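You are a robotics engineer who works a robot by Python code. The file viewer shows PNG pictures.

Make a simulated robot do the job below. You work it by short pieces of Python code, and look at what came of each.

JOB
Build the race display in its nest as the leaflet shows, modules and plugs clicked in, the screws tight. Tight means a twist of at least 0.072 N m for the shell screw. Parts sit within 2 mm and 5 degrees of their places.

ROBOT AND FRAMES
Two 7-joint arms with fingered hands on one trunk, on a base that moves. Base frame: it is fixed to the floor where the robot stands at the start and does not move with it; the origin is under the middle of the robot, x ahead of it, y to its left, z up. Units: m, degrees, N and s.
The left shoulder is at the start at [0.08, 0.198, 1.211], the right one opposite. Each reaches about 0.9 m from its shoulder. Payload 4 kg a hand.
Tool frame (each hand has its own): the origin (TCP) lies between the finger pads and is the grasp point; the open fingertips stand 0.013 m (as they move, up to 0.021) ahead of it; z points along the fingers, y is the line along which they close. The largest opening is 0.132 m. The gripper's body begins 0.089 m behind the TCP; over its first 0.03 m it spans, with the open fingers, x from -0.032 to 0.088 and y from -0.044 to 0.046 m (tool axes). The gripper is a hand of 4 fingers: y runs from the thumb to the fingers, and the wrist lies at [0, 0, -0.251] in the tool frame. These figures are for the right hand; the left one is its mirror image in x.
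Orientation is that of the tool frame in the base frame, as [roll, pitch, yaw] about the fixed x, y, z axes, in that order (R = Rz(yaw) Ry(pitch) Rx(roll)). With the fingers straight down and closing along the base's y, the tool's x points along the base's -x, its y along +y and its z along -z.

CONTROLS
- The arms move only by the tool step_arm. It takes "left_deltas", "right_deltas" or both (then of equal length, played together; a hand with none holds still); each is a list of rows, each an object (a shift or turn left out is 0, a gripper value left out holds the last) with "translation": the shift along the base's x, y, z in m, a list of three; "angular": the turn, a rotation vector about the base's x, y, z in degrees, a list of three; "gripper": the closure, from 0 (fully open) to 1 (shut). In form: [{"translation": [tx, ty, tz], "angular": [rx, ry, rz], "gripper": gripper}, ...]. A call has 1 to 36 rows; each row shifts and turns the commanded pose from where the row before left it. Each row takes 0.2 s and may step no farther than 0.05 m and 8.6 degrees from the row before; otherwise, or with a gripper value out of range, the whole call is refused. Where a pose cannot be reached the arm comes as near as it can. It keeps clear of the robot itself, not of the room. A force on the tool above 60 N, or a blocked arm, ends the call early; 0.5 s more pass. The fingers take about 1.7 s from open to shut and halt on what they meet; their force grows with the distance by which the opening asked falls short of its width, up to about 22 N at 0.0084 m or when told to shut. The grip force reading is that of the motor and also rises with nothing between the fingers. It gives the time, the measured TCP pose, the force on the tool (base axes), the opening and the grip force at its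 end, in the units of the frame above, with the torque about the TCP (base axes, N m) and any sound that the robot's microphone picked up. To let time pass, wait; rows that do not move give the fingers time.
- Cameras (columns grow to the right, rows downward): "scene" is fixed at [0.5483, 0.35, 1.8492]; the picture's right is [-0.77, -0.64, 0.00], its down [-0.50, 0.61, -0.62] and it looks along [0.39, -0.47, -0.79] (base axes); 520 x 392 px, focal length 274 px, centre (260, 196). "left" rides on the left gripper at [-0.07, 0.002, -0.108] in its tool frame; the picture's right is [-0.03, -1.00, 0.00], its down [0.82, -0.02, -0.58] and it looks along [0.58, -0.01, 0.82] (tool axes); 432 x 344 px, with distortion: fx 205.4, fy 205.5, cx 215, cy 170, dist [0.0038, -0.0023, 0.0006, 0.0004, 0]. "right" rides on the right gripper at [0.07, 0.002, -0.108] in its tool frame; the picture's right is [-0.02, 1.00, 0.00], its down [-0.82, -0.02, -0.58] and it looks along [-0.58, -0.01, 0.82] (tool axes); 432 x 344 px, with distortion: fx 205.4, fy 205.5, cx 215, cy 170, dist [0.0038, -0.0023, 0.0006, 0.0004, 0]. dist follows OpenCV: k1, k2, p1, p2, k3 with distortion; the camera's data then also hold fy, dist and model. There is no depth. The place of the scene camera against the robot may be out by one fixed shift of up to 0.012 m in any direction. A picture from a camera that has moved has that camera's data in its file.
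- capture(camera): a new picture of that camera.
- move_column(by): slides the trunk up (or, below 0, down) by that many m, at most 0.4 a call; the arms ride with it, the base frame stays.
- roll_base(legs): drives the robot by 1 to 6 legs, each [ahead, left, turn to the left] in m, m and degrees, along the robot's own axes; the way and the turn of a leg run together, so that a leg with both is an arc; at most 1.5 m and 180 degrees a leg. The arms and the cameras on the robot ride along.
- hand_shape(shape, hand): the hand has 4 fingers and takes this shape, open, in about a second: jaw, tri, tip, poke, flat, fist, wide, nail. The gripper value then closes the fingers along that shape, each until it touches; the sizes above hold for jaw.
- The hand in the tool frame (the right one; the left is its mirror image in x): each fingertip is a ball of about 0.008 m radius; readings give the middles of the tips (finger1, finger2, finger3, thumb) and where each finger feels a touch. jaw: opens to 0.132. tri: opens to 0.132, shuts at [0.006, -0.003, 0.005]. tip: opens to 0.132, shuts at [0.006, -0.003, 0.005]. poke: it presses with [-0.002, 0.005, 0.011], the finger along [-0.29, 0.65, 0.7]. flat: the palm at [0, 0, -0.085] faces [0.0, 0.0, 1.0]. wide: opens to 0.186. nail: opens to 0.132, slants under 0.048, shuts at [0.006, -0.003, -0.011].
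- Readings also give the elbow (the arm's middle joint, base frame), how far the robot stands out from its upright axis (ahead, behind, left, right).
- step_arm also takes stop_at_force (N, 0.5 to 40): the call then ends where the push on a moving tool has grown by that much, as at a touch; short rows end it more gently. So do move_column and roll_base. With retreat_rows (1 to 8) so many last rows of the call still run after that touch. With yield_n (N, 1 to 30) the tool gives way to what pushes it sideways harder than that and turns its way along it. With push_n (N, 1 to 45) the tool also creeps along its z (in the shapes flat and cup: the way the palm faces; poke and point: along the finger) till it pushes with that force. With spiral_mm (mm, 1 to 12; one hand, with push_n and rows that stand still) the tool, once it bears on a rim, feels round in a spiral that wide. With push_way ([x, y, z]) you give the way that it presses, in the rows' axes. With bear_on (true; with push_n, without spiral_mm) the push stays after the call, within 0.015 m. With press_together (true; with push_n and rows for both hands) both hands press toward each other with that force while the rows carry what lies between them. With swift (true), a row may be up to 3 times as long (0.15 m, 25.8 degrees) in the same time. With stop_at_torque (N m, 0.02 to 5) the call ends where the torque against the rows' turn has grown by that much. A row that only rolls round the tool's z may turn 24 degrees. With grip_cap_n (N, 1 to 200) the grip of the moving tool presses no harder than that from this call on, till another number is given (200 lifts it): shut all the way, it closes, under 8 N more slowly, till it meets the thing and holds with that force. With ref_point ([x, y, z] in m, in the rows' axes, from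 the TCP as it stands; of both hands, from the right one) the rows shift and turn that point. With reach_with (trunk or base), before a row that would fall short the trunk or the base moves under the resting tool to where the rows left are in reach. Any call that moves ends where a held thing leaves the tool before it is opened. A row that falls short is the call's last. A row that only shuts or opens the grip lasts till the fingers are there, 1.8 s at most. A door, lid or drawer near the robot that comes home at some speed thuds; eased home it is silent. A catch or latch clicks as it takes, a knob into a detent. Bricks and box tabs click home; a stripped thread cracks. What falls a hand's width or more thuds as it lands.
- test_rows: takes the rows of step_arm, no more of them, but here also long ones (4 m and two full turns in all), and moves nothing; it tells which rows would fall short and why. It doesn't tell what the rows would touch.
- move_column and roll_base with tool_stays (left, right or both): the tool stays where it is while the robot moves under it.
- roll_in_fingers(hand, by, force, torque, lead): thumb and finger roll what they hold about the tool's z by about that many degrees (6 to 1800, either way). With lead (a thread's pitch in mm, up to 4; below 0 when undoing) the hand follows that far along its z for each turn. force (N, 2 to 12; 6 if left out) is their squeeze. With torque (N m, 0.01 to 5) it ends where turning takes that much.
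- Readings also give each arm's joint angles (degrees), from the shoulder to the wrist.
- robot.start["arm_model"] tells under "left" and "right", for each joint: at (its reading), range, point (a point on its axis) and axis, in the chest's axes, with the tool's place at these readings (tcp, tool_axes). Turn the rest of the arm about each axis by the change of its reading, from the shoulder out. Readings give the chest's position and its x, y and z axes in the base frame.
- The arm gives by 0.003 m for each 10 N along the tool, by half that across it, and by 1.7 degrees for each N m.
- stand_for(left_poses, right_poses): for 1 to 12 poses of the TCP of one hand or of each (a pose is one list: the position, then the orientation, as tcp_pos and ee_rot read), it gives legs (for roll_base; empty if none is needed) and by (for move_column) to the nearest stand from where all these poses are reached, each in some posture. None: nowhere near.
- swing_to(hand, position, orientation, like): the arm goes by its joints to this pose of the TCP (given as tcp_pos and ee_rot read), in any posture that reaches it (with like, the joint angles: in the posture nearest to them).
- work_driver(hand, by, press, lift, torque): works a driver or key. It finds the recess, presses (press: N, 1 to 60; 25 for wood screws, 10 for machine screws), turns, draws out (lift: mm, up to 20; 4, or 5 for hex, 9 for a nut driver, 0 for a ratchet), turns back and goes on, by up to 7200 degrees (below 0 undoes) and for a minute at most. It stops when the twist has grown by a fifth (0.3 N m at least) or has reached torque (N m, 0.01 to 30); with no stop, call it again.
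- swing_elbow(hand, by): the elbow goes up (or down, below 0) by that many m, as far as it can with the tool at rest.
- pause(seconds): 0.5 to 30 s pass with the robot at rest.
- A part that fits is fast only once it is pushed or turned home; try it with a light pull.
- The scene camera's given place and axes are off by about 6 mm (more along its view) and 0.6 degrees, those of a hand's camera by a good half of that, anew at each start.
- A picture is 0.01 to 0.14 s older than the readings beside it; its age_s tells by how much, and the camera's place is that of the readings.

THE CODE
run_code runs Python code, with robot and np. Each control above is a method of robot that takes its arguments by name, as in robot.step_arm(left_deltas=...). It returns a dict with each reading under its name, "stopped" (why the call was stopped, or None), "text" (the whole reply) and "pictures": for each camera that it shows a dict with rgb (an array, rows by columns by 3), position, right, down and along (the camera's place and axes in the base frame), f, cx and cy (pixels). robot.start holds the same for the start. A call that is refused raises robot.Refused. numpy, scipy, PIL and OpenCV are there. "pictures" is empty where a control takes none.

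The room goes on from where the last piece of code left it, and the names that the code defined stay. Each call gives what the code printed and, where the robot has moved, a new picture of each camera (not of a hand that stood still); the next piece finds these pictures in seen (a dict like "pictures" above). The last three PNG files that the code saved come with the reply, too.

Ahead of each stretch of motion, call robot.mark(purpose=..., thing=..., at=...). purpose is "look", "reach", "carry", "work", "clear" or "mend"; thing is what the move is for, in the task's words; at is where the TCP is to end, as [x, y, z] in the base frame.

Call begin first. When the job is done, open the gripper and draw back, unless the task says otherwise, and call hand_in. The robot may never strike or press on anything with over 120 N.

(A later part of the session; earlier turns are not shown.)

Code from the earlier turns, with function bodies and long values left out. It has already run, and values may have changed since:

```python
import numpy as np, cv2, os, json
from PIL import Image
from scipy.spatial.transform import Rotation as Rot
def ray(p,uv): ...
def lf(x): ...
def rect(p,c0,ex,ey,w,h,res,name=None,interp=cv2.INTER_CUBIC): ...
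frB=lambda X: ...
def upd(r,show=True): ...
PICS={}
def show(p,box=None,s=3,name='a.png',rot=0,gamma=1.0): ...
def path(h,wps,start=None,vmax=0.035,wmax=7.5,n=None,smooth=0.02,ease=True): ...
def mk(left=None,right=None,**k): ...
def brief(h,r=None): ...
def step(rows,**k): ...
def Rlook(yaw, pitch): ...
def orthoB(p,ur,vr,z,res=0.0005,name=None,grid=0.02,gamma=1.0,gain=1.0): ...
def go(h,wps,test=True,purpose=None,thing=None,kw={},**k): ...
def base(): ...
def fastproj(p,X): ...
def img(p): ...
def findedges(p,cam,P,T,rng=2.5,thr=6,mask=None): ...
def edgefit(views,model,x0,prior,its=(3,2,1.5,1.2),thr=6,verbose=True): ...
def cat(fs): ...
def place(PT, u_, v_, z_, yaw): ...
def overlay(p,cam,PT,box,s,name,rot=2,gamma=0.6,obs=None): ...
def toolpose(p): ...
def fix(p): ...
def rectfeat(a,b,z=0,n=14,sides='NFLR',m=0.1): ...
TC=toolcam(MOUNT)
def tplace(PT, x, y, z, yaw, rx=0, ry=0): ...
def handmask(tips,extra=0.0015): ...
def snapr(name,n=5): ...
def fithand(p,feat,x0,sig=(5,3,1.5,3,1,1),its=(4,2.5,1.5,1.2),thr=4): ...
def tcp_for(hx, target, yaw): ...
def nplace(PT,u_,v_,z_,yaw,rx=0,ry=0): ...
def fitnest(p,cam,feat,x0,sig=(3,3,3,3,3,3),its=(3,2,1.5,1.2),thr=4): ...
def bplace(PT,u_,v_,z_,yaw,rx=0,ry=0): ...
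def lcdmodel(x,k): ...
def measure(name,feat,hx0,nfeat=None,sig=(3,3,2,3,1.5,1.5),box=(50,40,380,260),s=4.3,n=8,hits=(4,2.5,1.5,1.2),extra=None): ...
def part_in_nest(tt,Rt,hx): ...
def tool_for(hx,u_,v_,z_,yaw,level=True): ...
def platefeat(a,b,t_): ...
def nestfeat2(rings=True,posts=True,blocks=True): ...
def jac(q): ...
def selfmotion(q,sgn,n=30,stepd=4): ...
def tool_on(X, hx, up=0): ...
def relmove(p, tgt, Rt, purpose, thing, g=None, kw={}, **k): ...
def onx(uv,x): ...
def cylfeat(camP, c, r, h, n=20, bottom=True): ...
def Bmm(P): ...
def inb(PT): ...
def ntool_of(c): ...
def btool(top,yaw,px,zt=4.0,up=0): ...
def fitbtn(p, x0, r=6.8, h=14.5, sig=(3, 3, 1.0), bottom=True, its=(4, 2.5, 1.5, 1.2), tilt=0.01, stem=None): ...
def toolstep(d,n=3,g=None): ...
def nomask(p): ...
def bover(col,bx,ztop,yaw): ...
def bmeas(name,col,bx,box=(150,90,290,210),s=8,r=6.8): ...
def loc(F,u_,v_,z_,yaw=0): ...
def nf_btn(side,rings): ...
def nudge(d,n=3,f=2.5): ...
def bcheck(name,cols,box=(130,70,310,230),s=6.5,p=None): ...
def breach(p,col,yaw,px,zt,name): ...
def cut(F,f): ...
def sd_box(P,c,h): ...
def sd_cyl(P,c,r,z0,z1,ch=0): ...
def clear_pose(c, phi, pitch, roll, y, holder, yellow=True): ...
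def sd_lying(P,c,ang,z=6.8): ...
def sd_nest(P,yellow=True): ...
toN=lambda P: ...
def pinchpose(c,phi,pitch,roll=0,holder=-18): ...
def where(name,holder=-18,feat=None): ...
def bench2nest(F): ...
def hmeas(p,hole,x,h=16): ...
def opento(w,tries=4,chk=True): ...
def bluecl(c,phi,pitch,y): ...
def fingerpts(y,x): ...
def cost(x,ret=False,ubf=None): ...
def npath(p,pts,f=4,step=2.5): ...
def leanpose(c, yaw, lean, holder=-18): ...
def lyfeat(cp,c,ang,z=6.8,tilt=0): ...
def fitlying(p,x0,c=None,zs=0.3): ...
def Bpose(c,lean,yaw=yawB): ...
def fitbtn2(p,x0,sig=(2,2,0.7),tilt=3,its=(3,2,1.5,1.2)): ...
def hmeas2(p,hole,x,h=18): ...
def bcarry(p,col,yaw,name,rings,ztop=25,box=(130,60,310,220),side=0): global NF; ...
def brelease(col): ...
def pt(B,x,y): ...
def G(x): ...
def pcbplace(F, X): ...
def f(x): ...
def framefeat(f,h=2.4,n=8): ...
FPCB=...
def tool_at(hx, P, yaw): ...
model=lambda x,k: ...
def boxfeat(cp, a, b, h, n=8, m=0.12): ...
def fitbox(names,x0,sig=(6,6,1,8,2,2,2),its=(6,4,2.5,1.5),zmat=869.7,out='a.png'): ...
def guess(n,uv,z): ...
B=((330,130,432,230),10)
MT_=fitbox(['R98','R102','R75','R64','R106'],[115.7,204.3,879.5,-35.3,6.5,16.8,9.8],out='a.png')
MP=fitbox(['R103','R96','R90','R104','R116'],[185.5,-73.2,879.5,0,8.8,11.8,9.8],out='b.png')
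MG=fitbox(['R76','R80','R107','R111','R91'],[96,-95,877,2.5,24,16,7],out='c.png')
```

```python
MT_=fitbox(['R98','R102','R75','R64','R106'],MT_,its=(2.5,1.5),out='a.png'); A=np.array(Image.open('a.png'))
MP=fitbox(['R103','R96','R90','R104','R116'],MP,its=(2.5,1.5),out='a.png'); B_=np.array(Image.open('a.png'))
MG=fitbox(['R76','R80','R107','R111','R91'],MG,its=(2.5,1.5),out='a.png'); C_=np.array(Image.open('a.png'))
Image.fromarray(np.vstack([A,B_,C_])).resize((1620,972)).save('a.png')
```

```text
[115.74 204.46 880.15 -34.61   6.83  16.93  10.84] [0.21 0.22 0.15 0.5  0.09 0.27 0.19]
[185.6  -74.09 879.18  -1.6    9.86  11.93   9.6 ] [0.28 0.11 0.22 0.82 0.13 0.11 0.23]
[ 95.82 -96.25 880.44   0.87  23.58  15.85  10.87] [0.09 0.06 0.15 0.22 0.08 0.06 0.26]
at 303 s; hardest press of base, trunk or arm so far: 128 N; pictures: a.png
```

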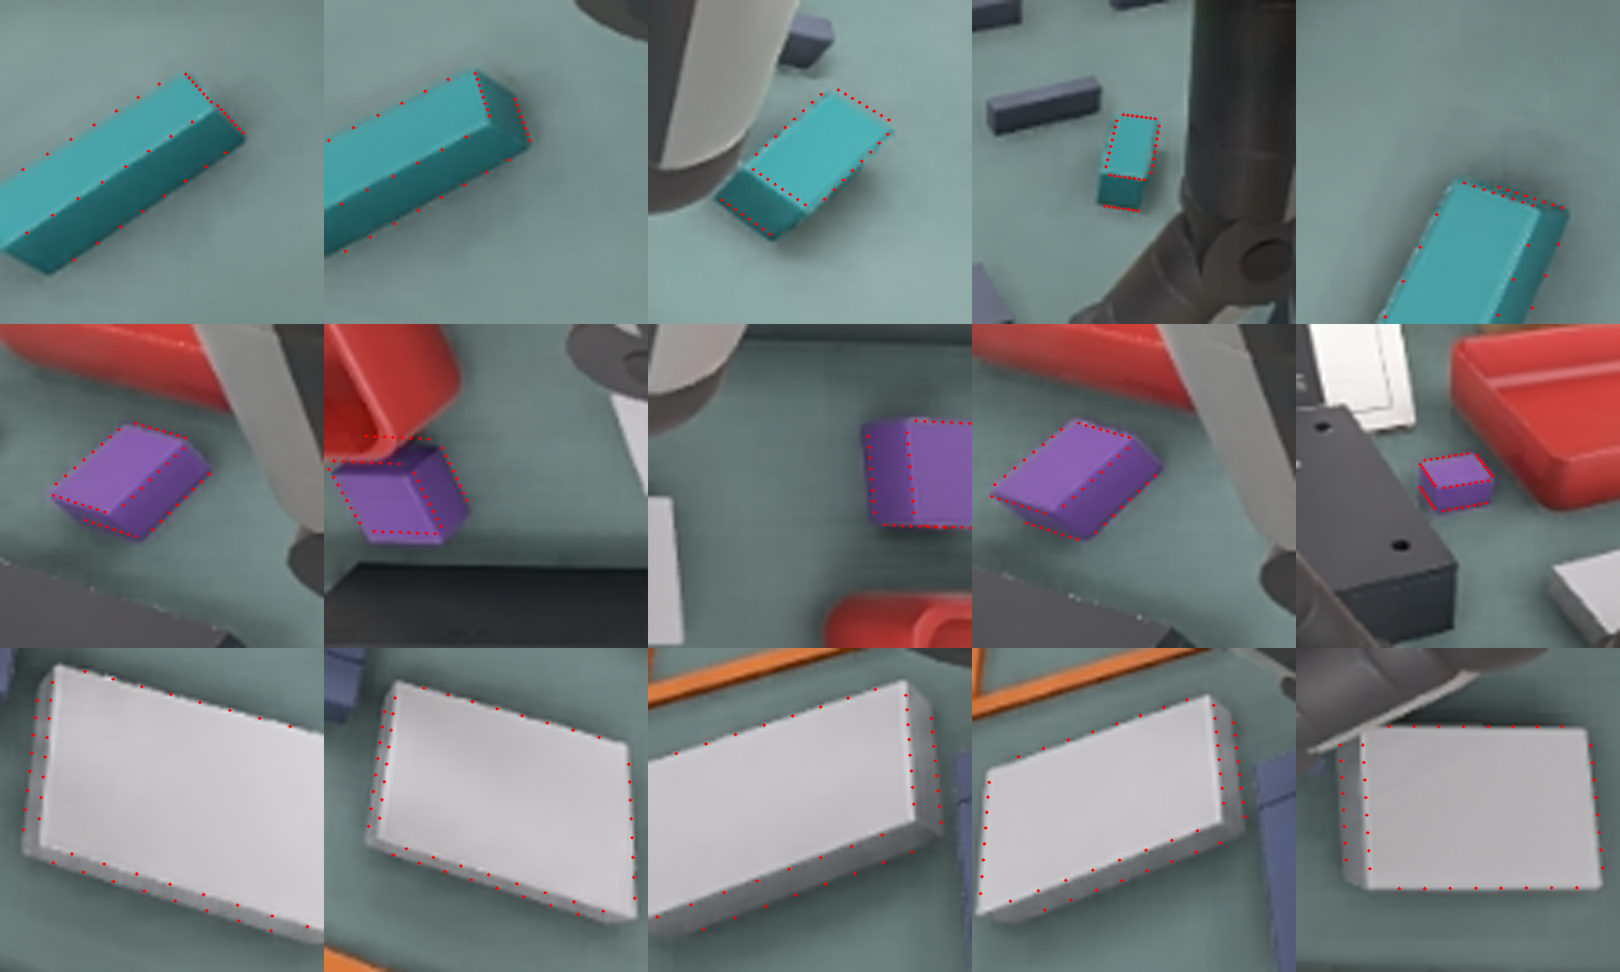

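```python
ims=[]
for n,h0 in(('R112',[-0.72,0.76,28.62,0.14,0.51,-0.89]),('R113',[-0.17,-0.43,14.65,-0.04,-0.05,-0.46])):
    q=PICS[n]; h,sd,HP,ho=fithand(q,FPCB,np.array(h0),sig=(1,1,1,1,1,1),its=(2,1.5)); q['hx']=h
def orthoT(q,h,ur_,vr_,z,res=0.06,gamma=0.6):
    us=np.arange(ur_[1],ur_[0],-res); vs=np.arange(vr_[1],vr_[0],-res); U,V=np.meshgrid(us,vs,indexing='ij')
    P=tplace((np.c_[U.ravel(),V.ravel(),np.full(U.size,z)],np.zeros((1,3))),*h)[0]
    uv=fastproj(TC,P).reshape(U.shape+(2,)).astype(np.float32)
    im=(np.clip(cv2.remap(img(q),uv[...,0],uv[...,1],cv2.INTER_CUBIC)/255,0,1)**gamma*255).astype(np.uint8).copy()
    for a in np.arange(np.ceil(ur_[0]/2)*2,ur_[1],2):
        r_=int(round((ur_[1]-a)/res)); 
        if a%4==0: cv2.putText(im,'%d'%a,(2,r_+4),0,0.4,(255,255,0),1)
        for b in np.arange(np.ceil(vr_[0]/2)*2,vr_[1],2): cv2.circle(im,(int(round((vr_[1]-b)/res)),r_),1,(255,255,0),-1)
    for b in np.arange(np.ceil(vr_[0]/4)*4,vr_[1],4): cv2.putText(im,'%d'%b,(int(round((vr_[1]-b)/res))-10,12),0,0.4,(255,255,0),1)
    return im
Image.fromarray(np.vstack([orthoT(PICS[n],PICS[n]['hx'],(-38,0),(-66,66),2.4,res=0.075) for n in('R112','R113')])).save('a.png')
ims=[orthoB(dict(PICS[n],**{k:v for k,v in (PICS[n].get('ncam') or fix(PICS[n])).items() if k not in('rgb','rgbf')}),(0.13,0.23),(-0.14,-0.02),0.88,res=0.00025,grid=0.02,gamma=0.7) for n in('R103','R96','R90','R116')]
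Image.fromarray(np.vstack([np.hstack(ims[:2]),np.hstack(ims[2:])])).save('b.png')
```

```text
view 0 n 96 / 152 med px 0.19
view 0 n 88 / 152 med px 0.20
at 303 s; hardest press of base, trunk or arm so far: 128 N; pictures: a.png, b.png
```

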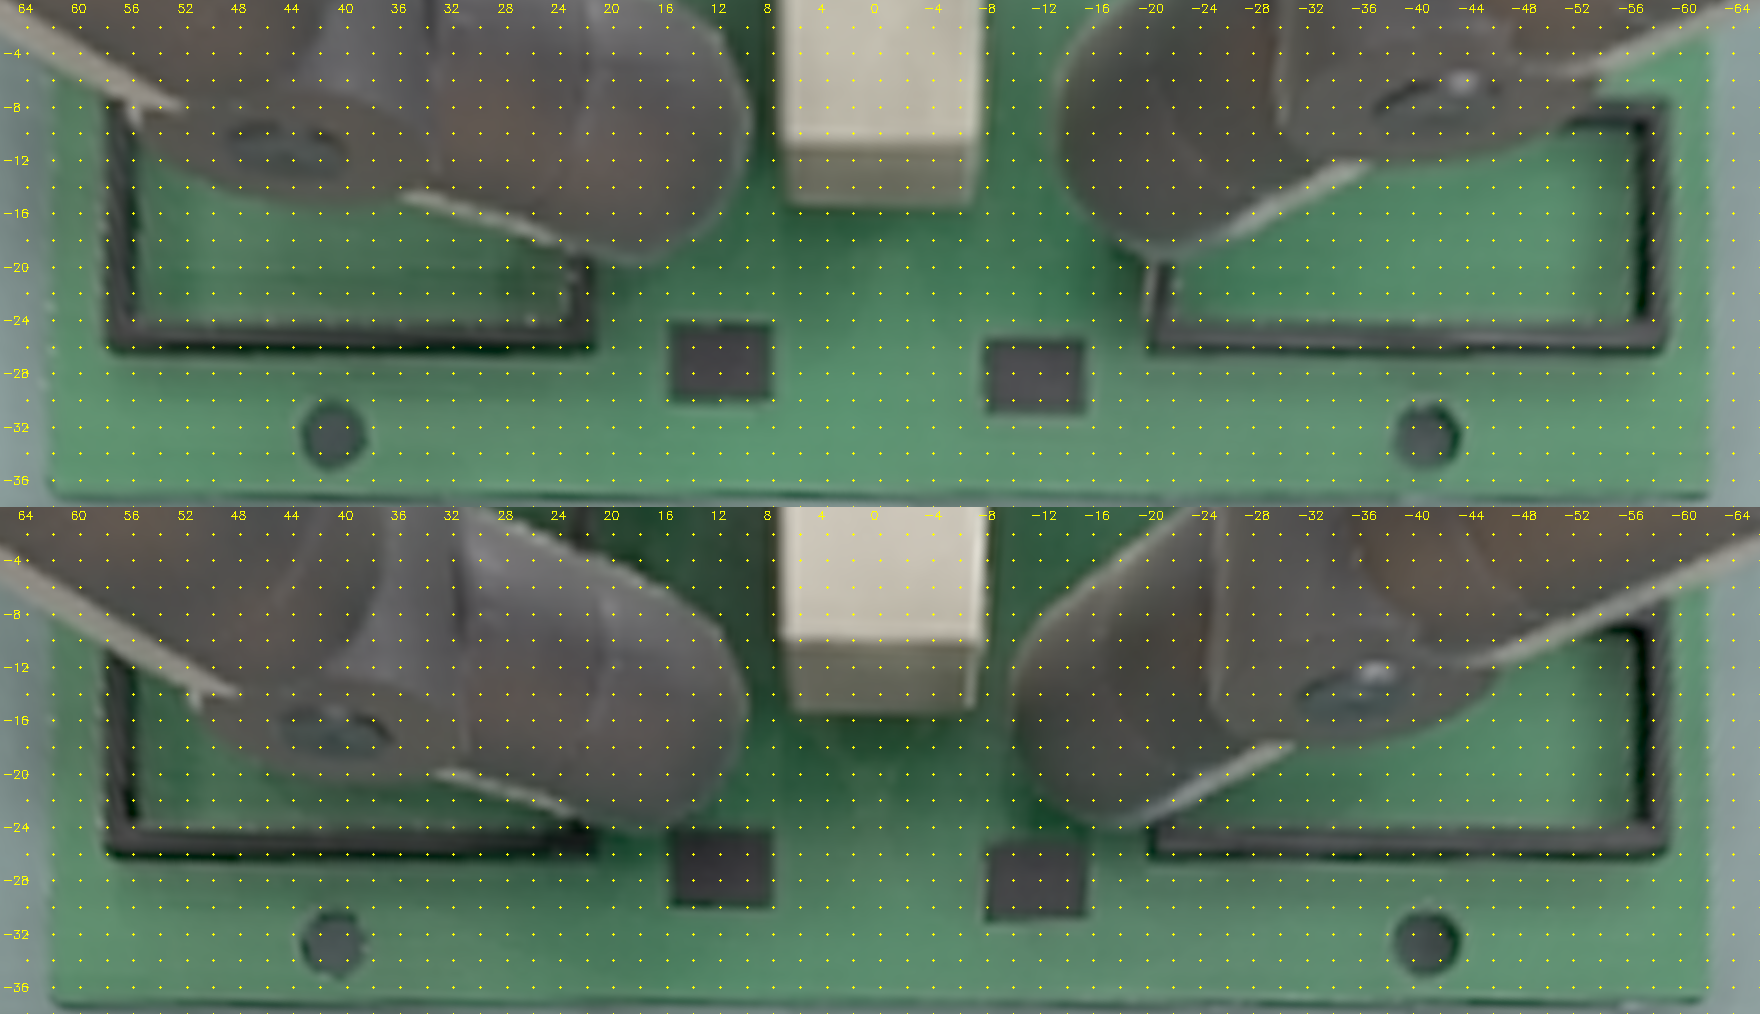

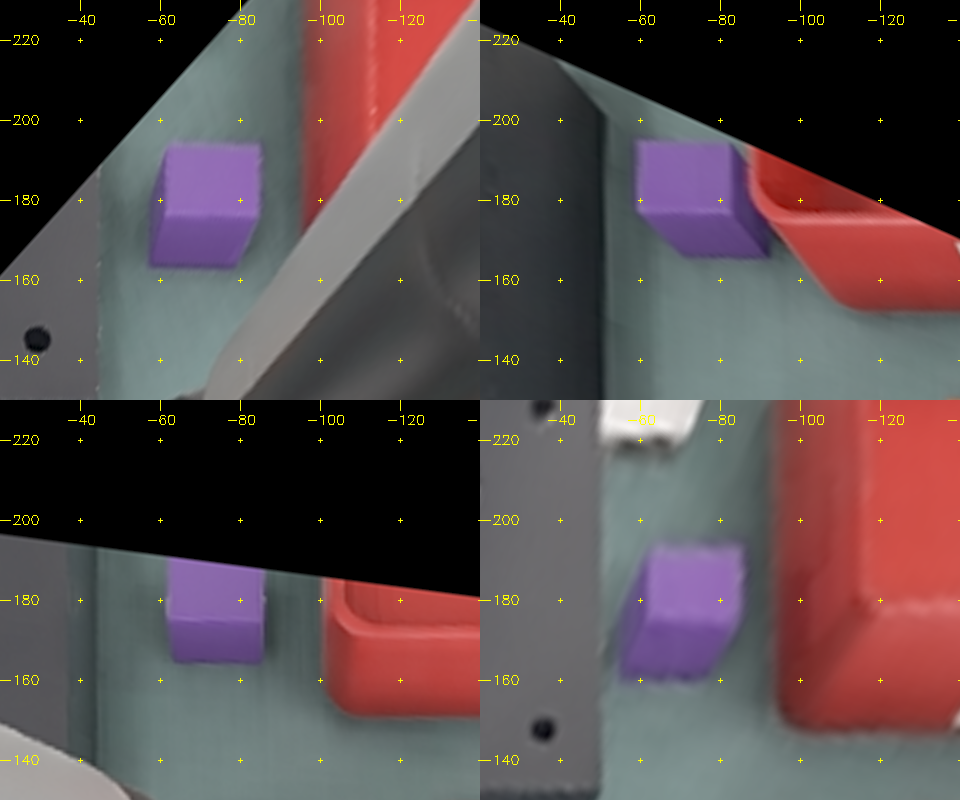

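```python
import inspect
ps=robot.capture(camera='scene')['pictures']['scene']
show(ps,None,2,'a.png')
show(PICS['R121'],None,2.5,'b.png',rot=2,gamma=0.7)
print(list(PICS.keys()))
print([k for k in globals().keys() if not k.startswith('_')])
```

```text
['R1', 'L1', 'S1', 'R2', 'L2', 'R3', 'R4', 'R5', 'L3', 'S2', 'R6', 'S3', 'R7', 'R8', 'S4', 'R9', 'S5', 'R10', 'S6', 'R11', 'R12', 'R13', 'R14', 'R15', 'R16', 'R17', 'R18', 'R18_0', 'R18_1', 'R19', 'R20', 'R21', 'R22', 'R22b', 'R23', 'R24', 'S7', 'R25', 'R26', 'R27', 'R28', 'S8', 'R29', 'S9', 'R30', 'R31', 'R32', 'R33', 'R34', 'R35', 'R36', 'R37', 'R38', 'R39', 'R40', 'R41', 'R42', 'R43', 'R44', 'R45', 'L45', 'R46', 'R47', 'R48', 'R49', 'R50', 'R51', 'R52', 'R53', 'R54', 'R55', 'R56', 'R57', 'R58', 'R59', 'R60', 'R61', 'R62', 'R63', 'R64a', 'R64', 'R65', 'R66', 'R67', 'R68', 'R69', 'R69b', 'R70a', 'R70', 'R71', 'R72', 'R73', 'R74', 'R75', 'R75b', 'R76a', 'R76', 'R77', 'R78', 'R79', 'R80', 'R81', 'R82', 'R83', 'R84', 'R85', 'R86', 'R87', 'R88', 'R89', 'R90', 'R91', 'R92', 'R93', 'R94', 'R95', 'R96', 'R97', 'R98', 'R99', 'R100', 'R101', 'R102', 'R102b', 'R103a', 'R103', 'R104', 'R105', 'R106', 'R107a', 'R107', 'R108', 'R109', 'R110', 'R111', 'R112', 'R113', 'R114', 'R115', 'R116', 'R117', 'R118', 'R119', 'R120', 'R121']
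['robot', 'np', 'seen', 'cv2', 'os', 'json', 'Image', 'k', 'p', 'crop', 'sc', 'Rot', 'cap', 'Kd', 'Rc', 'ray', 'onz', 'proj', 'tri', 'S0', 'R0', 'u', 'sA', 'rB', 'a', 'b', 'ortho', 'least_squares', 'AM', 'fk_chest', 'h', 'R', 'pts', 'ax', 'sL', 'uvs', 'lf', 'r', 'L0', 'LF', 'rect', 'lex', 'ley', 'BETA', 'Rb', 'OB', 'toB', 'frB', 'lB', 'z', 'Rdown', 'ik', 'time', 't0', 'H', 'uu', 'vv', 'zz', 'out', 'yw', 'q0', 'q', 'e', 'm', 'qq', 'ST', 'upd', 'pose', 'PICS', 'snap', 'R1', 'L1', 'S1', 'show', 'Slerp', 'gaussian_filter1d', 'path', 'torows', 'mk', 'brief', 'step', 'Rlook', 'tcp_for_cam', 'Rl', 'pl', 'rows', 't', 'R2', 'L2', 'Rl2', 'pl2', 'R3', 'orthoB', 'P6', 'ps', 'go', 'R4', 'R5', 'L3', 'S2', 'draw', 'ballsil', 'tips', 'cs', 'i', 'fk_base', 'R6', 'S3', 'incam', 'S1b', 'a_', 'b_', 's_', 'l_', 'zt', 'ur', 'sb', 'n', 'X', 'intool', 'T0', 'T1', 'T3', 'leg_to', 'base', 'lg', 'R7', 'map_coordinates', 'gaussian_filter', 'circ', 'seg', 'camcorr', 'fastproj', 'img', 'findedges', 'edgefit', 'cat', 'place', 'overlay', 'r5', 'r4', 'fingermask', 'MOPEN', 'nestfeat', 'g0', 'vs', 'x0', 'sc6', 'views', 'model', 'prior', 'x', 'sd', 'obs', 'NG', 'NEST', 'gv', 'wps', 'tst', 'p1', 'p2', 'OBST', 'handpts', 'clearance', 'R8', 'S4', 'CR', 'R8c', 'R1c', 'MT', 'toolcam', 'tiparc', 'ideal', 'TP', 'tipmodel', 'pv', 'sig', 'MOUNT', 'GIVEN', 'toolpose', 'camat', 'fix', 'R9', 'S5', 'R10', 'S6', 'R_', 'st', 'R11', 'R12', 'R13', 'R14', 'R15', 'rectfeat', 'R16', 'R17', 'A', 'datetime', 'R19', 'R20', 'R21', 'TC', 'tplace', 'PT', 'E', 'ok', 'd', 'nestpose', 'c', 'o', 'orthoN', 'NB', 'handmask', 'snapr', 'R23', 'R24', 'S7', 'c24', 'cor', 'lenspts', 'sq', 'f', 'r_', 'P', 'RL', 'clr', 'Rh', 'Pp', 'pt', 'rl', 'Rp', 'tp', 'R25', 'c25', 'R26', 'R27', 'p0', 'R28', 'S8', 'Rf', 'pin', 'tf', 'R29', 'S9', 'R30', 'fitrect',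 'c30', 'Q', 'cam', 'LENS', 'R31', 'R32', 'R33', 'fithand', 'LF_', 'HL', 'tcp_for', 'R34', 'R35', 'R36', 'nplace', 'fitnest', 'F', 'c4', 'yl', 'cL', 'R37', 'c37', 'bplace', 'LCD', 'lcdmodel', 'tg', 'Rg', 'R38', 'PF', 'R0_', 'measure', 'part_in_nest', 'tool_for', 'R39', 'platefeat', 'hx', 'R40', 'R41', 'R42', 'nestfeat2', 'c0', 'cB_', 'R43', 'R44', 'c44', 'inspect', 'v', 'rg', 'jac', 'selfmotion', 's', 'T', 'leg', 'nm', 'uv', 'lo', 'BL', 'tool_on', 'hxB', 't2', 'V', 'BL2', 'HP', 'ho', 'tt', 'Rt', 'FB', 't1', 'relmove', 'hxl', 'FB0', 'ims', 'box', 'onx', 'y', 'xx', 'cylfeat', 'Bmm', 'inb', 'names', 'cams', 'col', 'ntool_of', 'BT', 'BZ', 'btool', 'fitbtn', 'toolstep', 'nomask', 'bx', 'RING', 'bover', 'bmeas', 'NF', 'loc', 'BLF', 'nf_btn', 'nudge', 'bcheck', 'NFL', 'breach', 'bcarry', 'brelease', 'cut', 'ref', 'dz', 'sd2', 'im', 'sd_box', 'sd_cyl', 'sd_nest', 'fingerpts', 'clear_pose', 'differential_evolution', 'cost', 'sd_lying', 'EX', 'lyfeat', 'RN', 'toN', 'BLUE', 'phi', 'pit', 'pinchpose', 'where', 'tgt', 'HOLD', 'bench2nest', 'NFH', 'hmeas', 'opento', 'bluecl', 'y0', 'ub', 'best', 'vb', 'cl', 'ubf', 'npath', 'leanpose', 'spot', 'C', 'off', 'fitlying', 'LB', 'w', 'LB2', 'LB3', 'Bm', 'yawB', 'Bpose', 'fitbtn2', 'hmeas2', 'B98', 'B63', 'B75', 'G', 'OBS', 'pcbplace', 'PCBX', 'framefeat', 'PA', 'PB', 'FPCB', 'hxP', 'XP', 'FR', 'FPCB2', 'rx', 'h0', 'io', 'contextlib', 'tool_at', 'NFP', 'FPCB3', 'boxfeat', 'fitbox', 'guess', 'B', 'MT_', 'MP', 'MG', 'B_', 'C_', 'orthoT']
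at 303 s; hardest press of base, trunk or arm so far: 128 N; pictures: a.png, b.png
```

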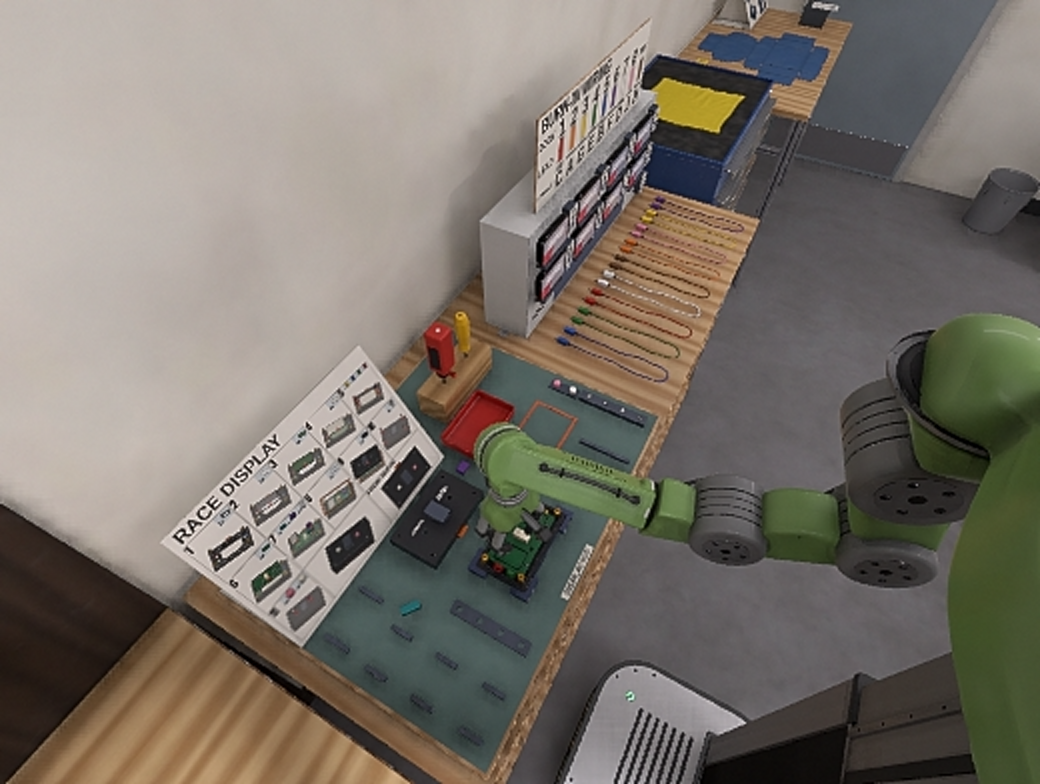

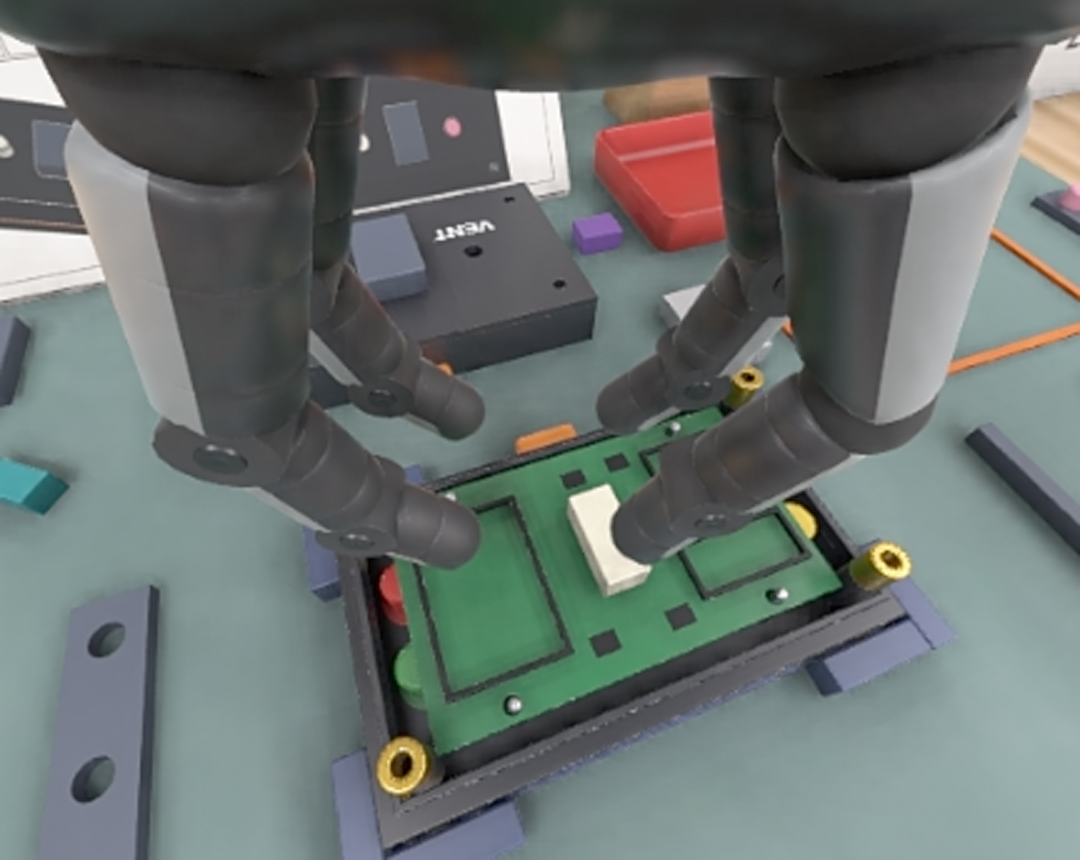

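```python
ims=[cv2.resize(np.ascontiguousarray(np.rot90(PICS[n]['rgb'],2)),None,fx=1.0,fy=1.0) for n in ['R1','L1','R2','L2','R3','L3']]
Image.fromarray(np.vstack([np.hstack(ims[:3]),np.hstack(ims[3:])])).save('a.png')
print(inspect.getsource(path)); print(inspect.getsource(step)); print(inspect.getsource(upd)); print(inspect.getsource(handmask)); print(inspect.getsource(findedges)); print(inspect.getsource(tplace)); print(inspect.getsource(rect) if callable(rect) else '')
```

```text
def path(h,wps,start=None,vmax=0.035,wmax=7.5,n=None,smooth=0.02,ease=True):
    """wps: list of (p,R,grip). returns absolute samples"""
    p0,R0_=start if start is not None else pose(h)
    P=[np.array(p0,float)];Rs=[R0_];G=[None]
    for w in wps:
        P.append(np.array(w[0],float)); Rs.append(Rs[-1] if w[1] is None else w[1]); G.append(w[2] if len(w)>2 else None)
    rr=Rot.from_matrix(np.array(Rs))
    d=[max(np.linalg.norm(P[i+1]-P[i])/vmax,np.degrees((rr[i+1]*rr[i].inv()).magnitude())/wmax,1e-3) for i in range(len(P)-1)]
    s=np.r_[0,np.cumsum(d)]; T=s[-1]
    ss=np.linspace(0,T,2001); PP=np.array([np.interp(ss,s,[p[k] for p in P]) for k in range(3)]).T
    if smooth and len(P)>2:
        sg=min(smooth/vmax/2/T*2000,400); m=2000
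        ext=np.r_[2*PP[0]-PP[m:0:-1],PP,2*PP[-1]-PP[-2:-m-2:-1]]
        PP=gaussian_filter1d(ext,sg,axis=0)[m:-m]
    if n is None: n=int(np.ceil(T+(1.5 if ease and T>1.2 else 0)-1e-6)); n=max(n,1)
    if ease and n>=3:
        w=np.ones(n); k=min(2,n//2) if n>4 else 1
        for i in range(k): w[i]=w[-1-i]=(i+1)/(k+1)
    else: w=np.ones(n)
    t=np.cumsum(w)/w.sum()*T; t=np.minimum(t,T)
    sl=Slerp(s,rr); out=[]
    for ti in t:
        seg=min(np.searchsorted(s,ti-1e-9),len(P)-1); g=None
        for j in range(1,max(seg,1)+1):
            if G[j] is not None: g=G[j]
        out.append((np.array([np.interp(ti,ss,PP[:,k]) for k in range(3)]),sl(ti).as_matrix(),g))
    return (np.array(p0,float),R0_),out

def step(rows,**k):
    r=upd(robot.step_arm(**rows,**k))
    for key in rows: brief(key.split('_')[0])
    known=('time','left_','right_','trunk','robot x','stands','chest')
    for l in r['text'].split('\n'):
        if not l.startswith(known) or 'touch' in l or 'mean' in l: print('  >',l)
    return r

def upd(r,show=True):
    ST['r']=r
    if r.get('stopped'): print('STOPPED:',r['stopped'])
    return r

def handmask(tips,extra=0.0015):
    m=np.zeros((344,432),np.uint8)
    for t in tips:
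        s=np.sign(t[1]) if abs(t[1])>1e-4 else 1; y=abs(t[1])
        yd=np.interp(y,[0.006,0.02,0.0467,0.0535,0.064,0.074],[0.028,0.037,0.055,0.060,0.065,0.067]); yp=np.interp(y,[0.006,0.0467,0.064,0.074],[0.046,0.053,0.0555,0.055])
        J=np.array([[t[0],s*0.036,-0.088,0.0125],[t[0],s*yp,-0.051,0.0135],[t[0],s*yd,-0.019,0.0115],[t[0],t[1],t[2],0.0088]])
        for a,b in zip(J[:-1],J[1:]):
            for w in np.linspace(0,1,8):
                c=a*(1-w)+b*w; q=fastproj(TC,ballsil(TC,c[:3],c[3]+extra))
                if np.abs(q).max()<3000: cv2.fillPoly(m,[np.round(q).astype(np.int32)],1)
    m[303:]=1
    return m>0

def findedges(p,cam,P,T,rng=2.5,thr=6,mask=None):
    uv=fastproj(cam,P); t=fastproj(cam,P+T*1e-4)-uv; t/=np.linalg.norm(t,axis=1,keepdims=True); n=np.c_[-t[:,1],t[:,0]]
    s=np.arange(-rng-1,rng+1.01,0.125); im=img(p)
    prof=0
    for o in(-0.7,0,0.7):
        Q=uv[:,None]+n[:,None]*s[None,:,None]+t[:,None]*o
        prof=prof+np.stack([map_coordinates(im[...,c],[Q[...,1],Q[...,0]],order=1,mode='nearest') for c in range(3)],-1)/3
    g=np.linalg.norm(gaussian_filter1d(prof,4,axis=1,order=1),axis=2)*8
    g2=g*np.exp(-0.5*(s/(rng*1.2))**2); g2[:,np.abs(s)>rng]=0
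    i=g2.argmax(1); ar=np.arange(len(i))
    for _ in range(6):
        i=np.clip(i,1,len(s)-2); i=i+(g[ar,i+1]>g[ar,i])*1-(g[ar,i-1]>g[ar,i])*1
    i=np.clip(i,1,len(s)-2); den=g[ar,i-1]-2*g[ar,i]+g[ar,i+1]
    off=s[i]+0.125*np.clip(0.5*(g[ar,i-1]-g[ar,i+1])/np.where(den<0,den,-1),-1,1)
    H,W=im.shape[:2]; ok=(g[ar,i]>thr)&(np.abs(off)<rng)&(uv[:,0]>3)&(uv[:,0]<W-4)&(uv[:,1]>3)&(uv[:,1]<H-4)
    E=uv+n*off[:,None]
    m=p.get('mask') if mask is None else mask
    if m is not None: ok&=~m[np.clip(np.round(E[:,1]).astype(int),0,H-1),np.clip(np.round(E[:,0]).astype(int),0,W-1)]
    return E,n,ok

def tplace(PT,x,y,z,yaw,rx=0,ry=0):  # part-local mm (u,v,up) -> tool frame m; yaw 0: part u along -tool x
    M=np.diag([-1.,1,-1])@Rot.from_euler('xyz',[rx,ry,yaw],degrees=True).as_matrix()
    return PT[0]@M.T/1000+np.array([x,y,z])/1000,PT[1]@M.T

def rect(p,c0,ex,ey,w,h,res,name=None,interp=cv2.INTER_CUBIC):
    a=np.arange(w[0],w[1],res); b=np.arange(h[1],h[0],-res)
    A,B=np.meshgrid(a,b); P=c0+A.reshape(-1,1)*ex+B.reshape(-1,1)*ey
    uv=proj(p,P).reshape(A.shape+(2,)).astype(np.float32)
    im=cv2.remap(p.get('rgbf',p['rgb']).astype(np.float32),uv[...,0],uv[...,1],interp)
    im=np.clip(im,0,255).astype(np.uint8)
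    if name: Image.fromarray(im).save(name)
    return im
at 303 s; hardest press of base, trunk or arm so far: 128 N; pictures: a.png
```

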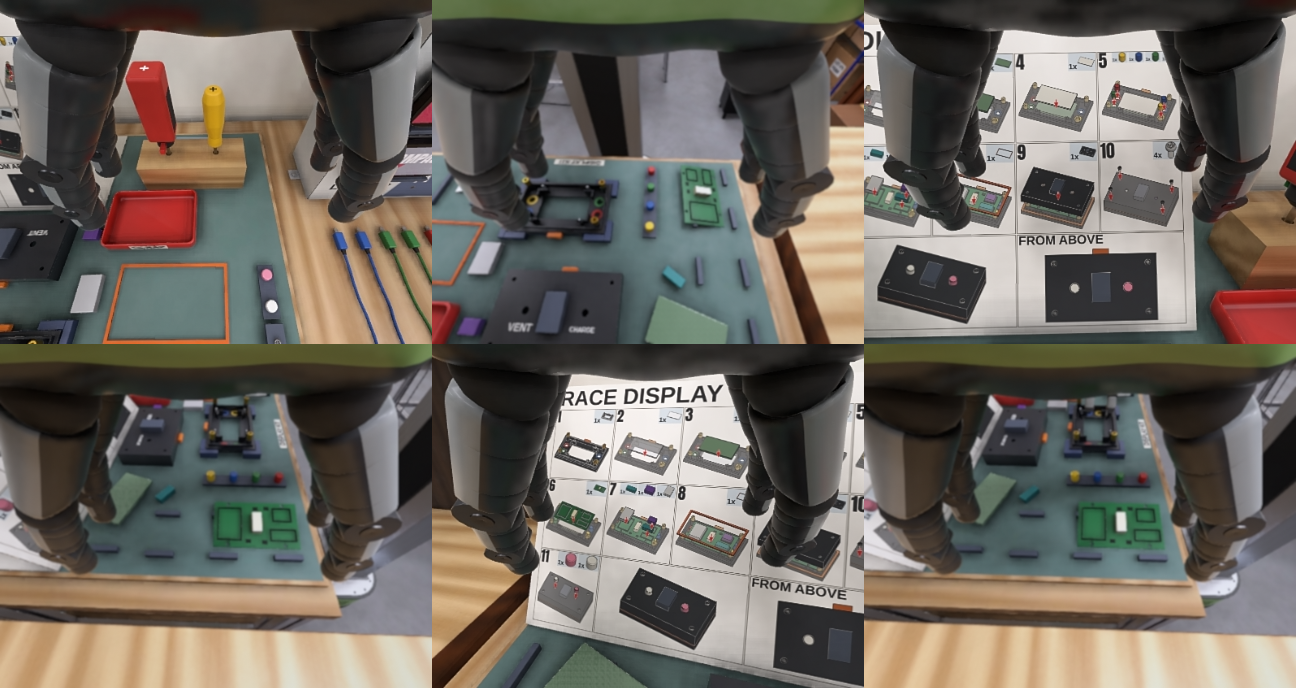

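```python
def cr(n,box,s,g=1.0):
    a=np.rot90(PICS[n].get('rgbf',PICS[n]['rgb']),2).astype(np.float32)[box[1]:box[3],box[0]:box[2]]
    a=cv2.resize(np.ascontiguousarray(a),None,fx=s,fy=s,interpolation=cv2.INTER_CUBIC); return (np.clip(a/255,0,1)**g*255).astype(np.uint8)
Image.fromarray(cr('R3',(100,125,330,285),5.5,0.9)).save('a.png')
Image.fromarray(cr('R2',(0,130,330,335),4,0.8)).save('b.png')
```

```text
at 303 s; hardest press of base, trunk or arm so far: 128 N; pictures: a.png, b.png
```

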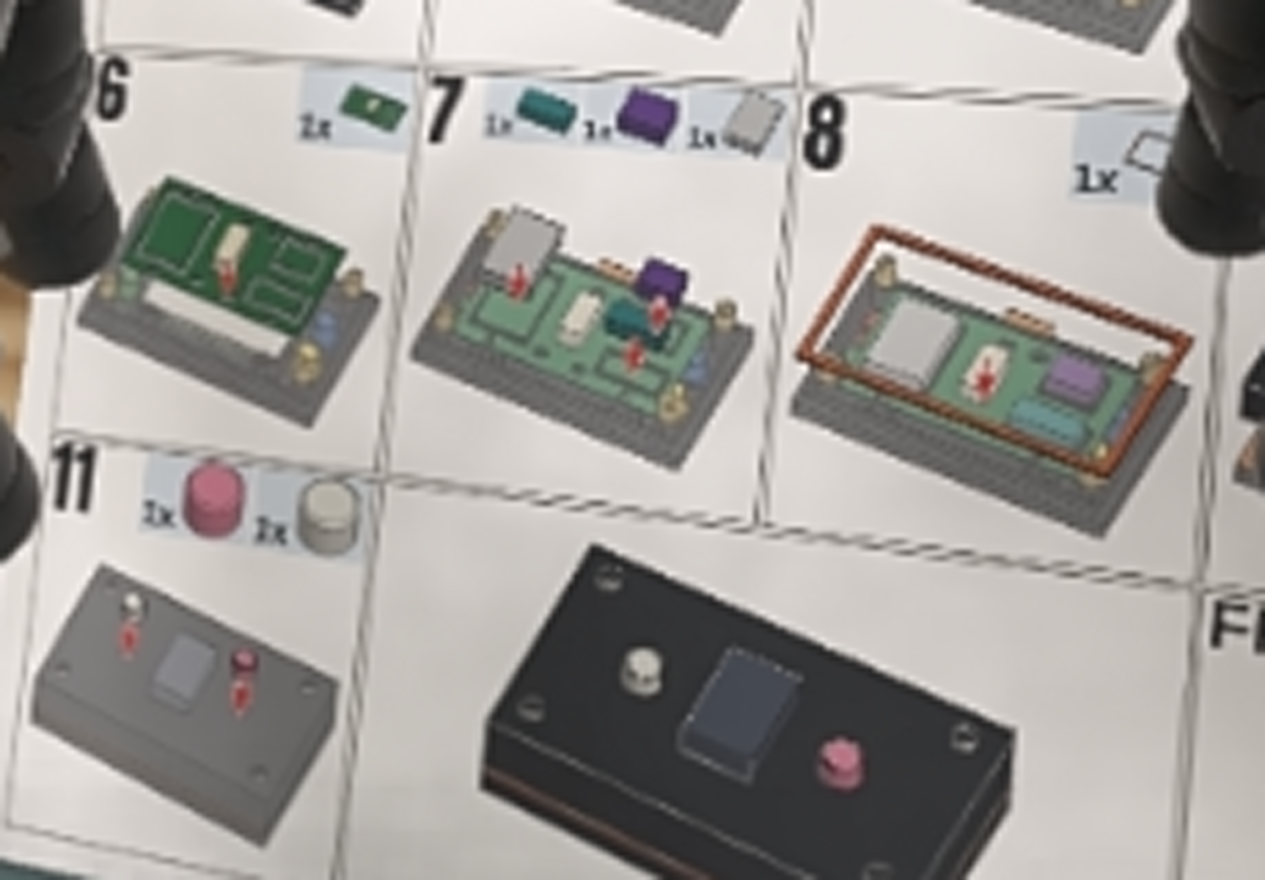

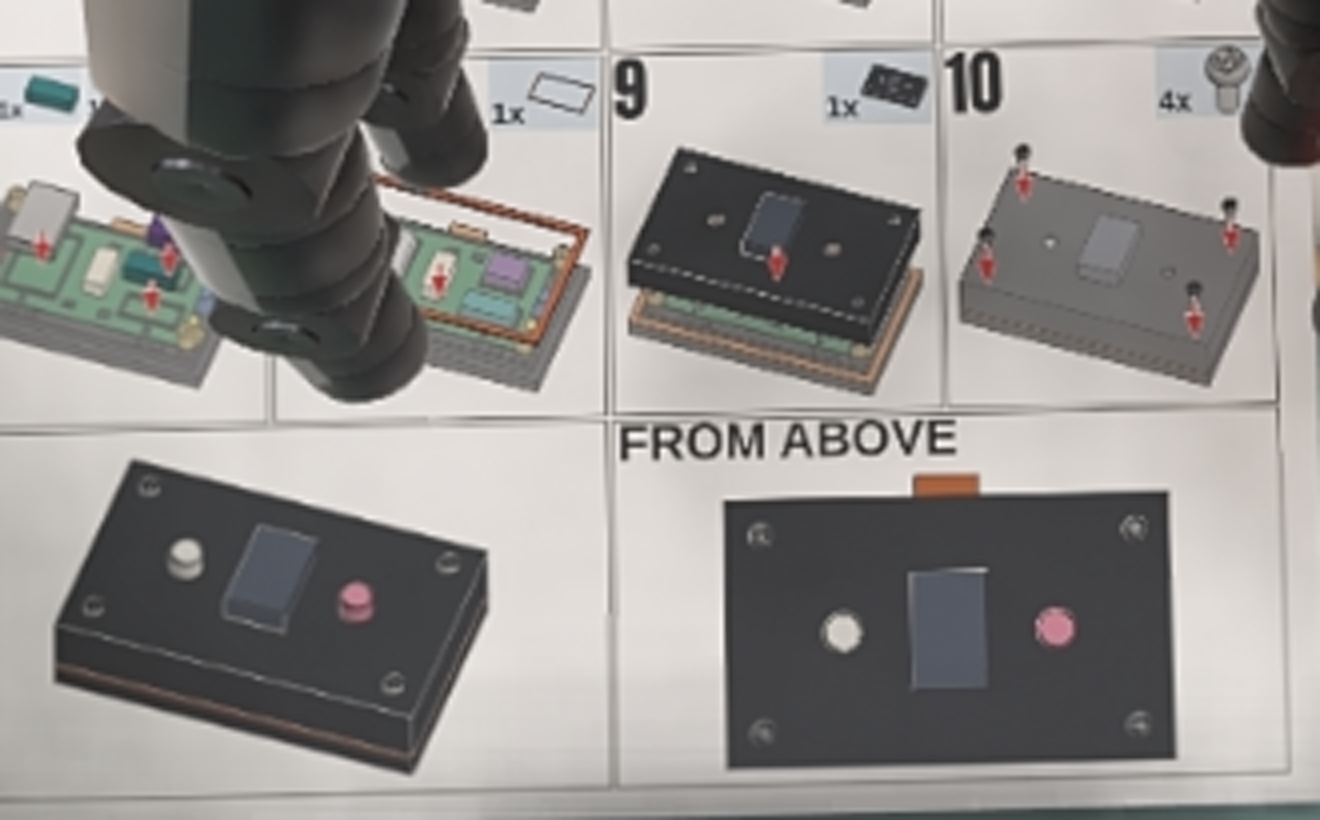

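```python
print(MP,MT_,MG)
def pinch_on(X,off,depth,up=0):
    d=Rot.from_euler('z',X[3],degrees=True).apply([0,off,0]); return frB((np.array(X[:3])+d+[0,0,-depth+up])/1000)
c=pinch_on(MP,6.5,1.2); tP,RP=leanpose(c,90+MP[3],35)
pre=tP+[0,0,0.04]
wps=[(frB([0.08,-0.02,0.985]),Rlook(40,-15)),(pre+frB([-0.02,0,0.02])-frB([0,0,0]),RP),(pre,RP)]
rows=mk(right=wps+[(tP,RP)])
print(len(rows['right_deltas'])); print(robot.test_rows(**rows)['text'])
base(); brief('right')
```

```text
[185.5997 -74.0888 879.181   -1.5975   9.8634  11.9287   9.5956] [115.7447 204.4581 880.1478 -34.6074   6.8345  16.9336  10.8419] [ 95.8197 -96.245  880.4365   0.8679  23.5838  15.8484  10.8724]
19
right hand would fall short: row 18, 19 (row 18: the arm is stretched; short by 0.012 m and 0.0 degrees; the last pose is in reach with the trunk moved by -0.05 m; with reach_with the robot looks for a place from which the rows are in reach)
right fingertips at the last pose, as now bent (base frame): [[0.985, -0.034, 0.899], [0.98, -0.005, 0.879], [1.026, 0.003, 0.878], [1.03, -0.026, 0.899]]
base B [-0.4682  0.1327] head 0.2 R shoulder [-0.3864 -0.0625  1.3944]
right B [0.0176 0.0241 0.9428] yaw,tx,ty [-19.2  -0.7   1. ] F [-0.4, -0.2, 0.4] T [0.02, -0.01, 0.0] open 0.0295 grip 0.0 q [-12.5, -18.2, 75.1, 44.0, 44.8, -127.3, -13.1]
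at 303 s; hardest press of base, trunk or arm so far: 128 N; pictures: scene
```

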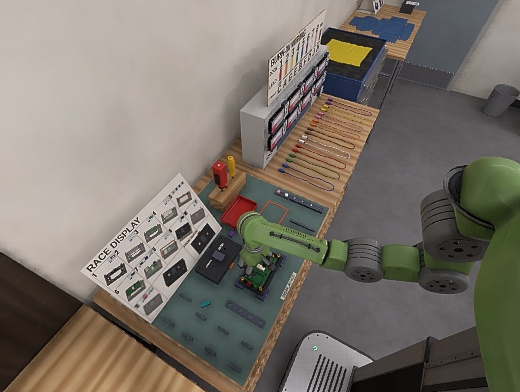

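```python
MP[4]=9.0; MP[2]=880.2; MP[6]=10.5
c=pinch_on(MP,6.5,1.2); tP,RP=leanpose(c,90+MP[3],35)
pre=tP+[0,0,0.04]
wps=[(frB([0.06,-0.005,0.99]),Rlook(15,-10)),(pre+[0,0,0.07],RP)]
robot.mark(purpose='reach',thing='purple module',at=[float(x) for x in tP])
r=go('right',wps)
r=upd(robot.move_column(by=-0.07)); brief('right'); base()
p=snapr('R122',8); show(p,None,2.5,'a.png',rot=2,gamma=0.7)
```

```text
right B [ 0.1835 -0.0788  1.0033] yaw,tx,ty [ 87.9 -34.9   1.7] F [0.0, -1.0, 1.0] T [-0.03, 0.03, -0.01] open 0.0295 grip 0.1 q [-12.6, 43.9, 15.9, 35.2, 11.5, -128.5, -125.2]
  > right joints allow a turn about the tool's z of: [300.0, -40.0]
  > hardest press of base, trunk or arm so far: 128 N
  > stops so far: 3
right B [ 0.1838 -0.0796  0.9355] yaw,tx,ty [ 88.  -34.9   1.4] F [0.3, 0.5, -0.6] T [-0.02, -0.04, 0.05] open 0.0295 grip 0.0 q [-12.6, 44.7, 13.0, 37.2, 11.4, -128.4, -125.1]
base B [-0.4681  0.1327] head 0.2 R shoulder [-0.3861 -0.0637  1.3301]
at 308 s; hardest press of base, trunk or arm so far: 128 N; pictures: scene, right, left, a.png
```

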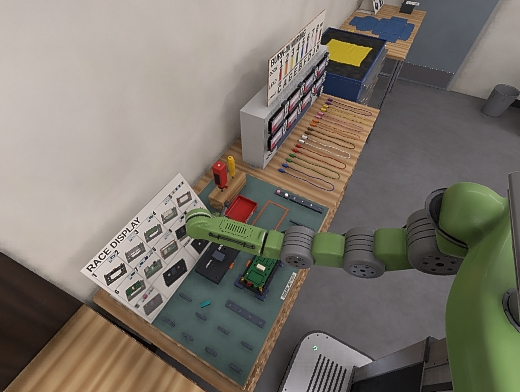

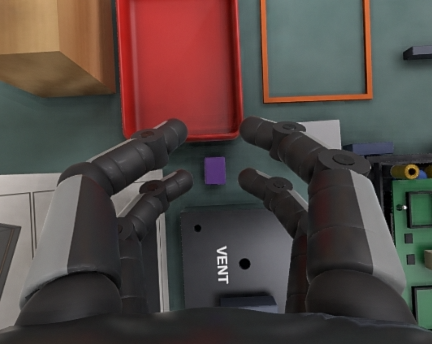

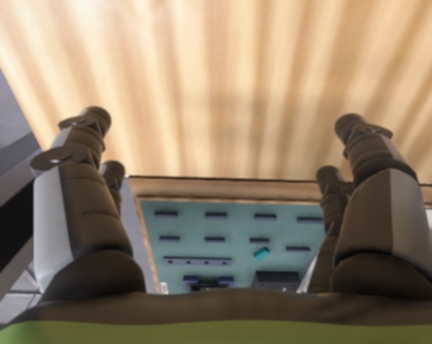

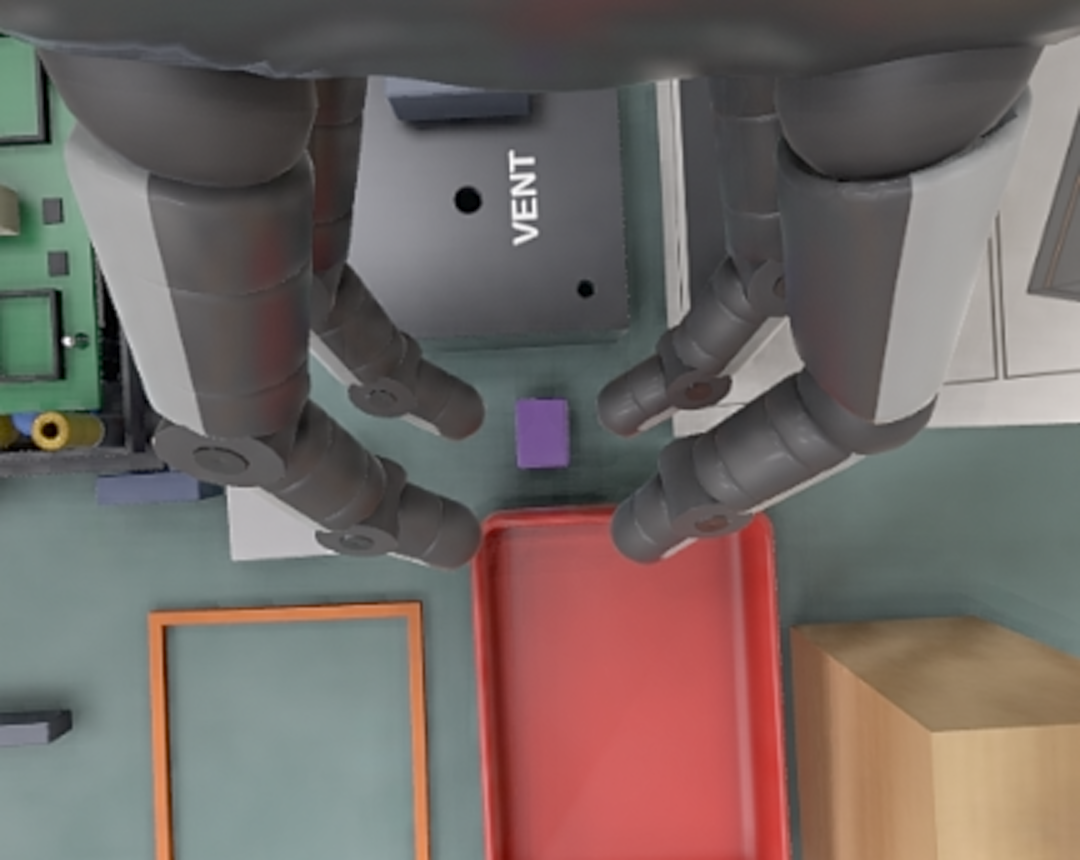

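```python
p=PICS['R122']
X=fitbox(['R122'],[185.6,-74,880.3,-1.5,9,12,10.6],sig=(6,6,0.3,8,2,2,0.3),out='a.png')
c_=fix(p); print('cam',Bmm(c_['position']))
tt,Rt=toolpose(p); print('tips',[Bmm(tt+Rt@t_).round(1).tolist() for t_ in p['tips']])
im=orthoB(c_ | {'rgbf':p['rgbf']} if 'rgbf' in p else c_,(0.14,0.26),(-0.14,-0.02),0.8897,res=0.00015,grid=0.01,name='b.png',gamma=0.8)
```

```text
[183.92 -74.52 880.3   -1.39   9.34  11.92  10.6 ] [0.15 0.15 0.24 1.16 0.15 0.15 0.24]
cam [ 182.4211  -75.2485 1062.4953]
tips [[160.0, -96.4, 942.2], [160.4, -66.4, 921.5], [206.5, -68.8, 920.4], [206.4, -97.9, 942.0]]
at 308 s; hardest press of base, trunk or arm so far: 128 N; pictures: a.png, b.png
```

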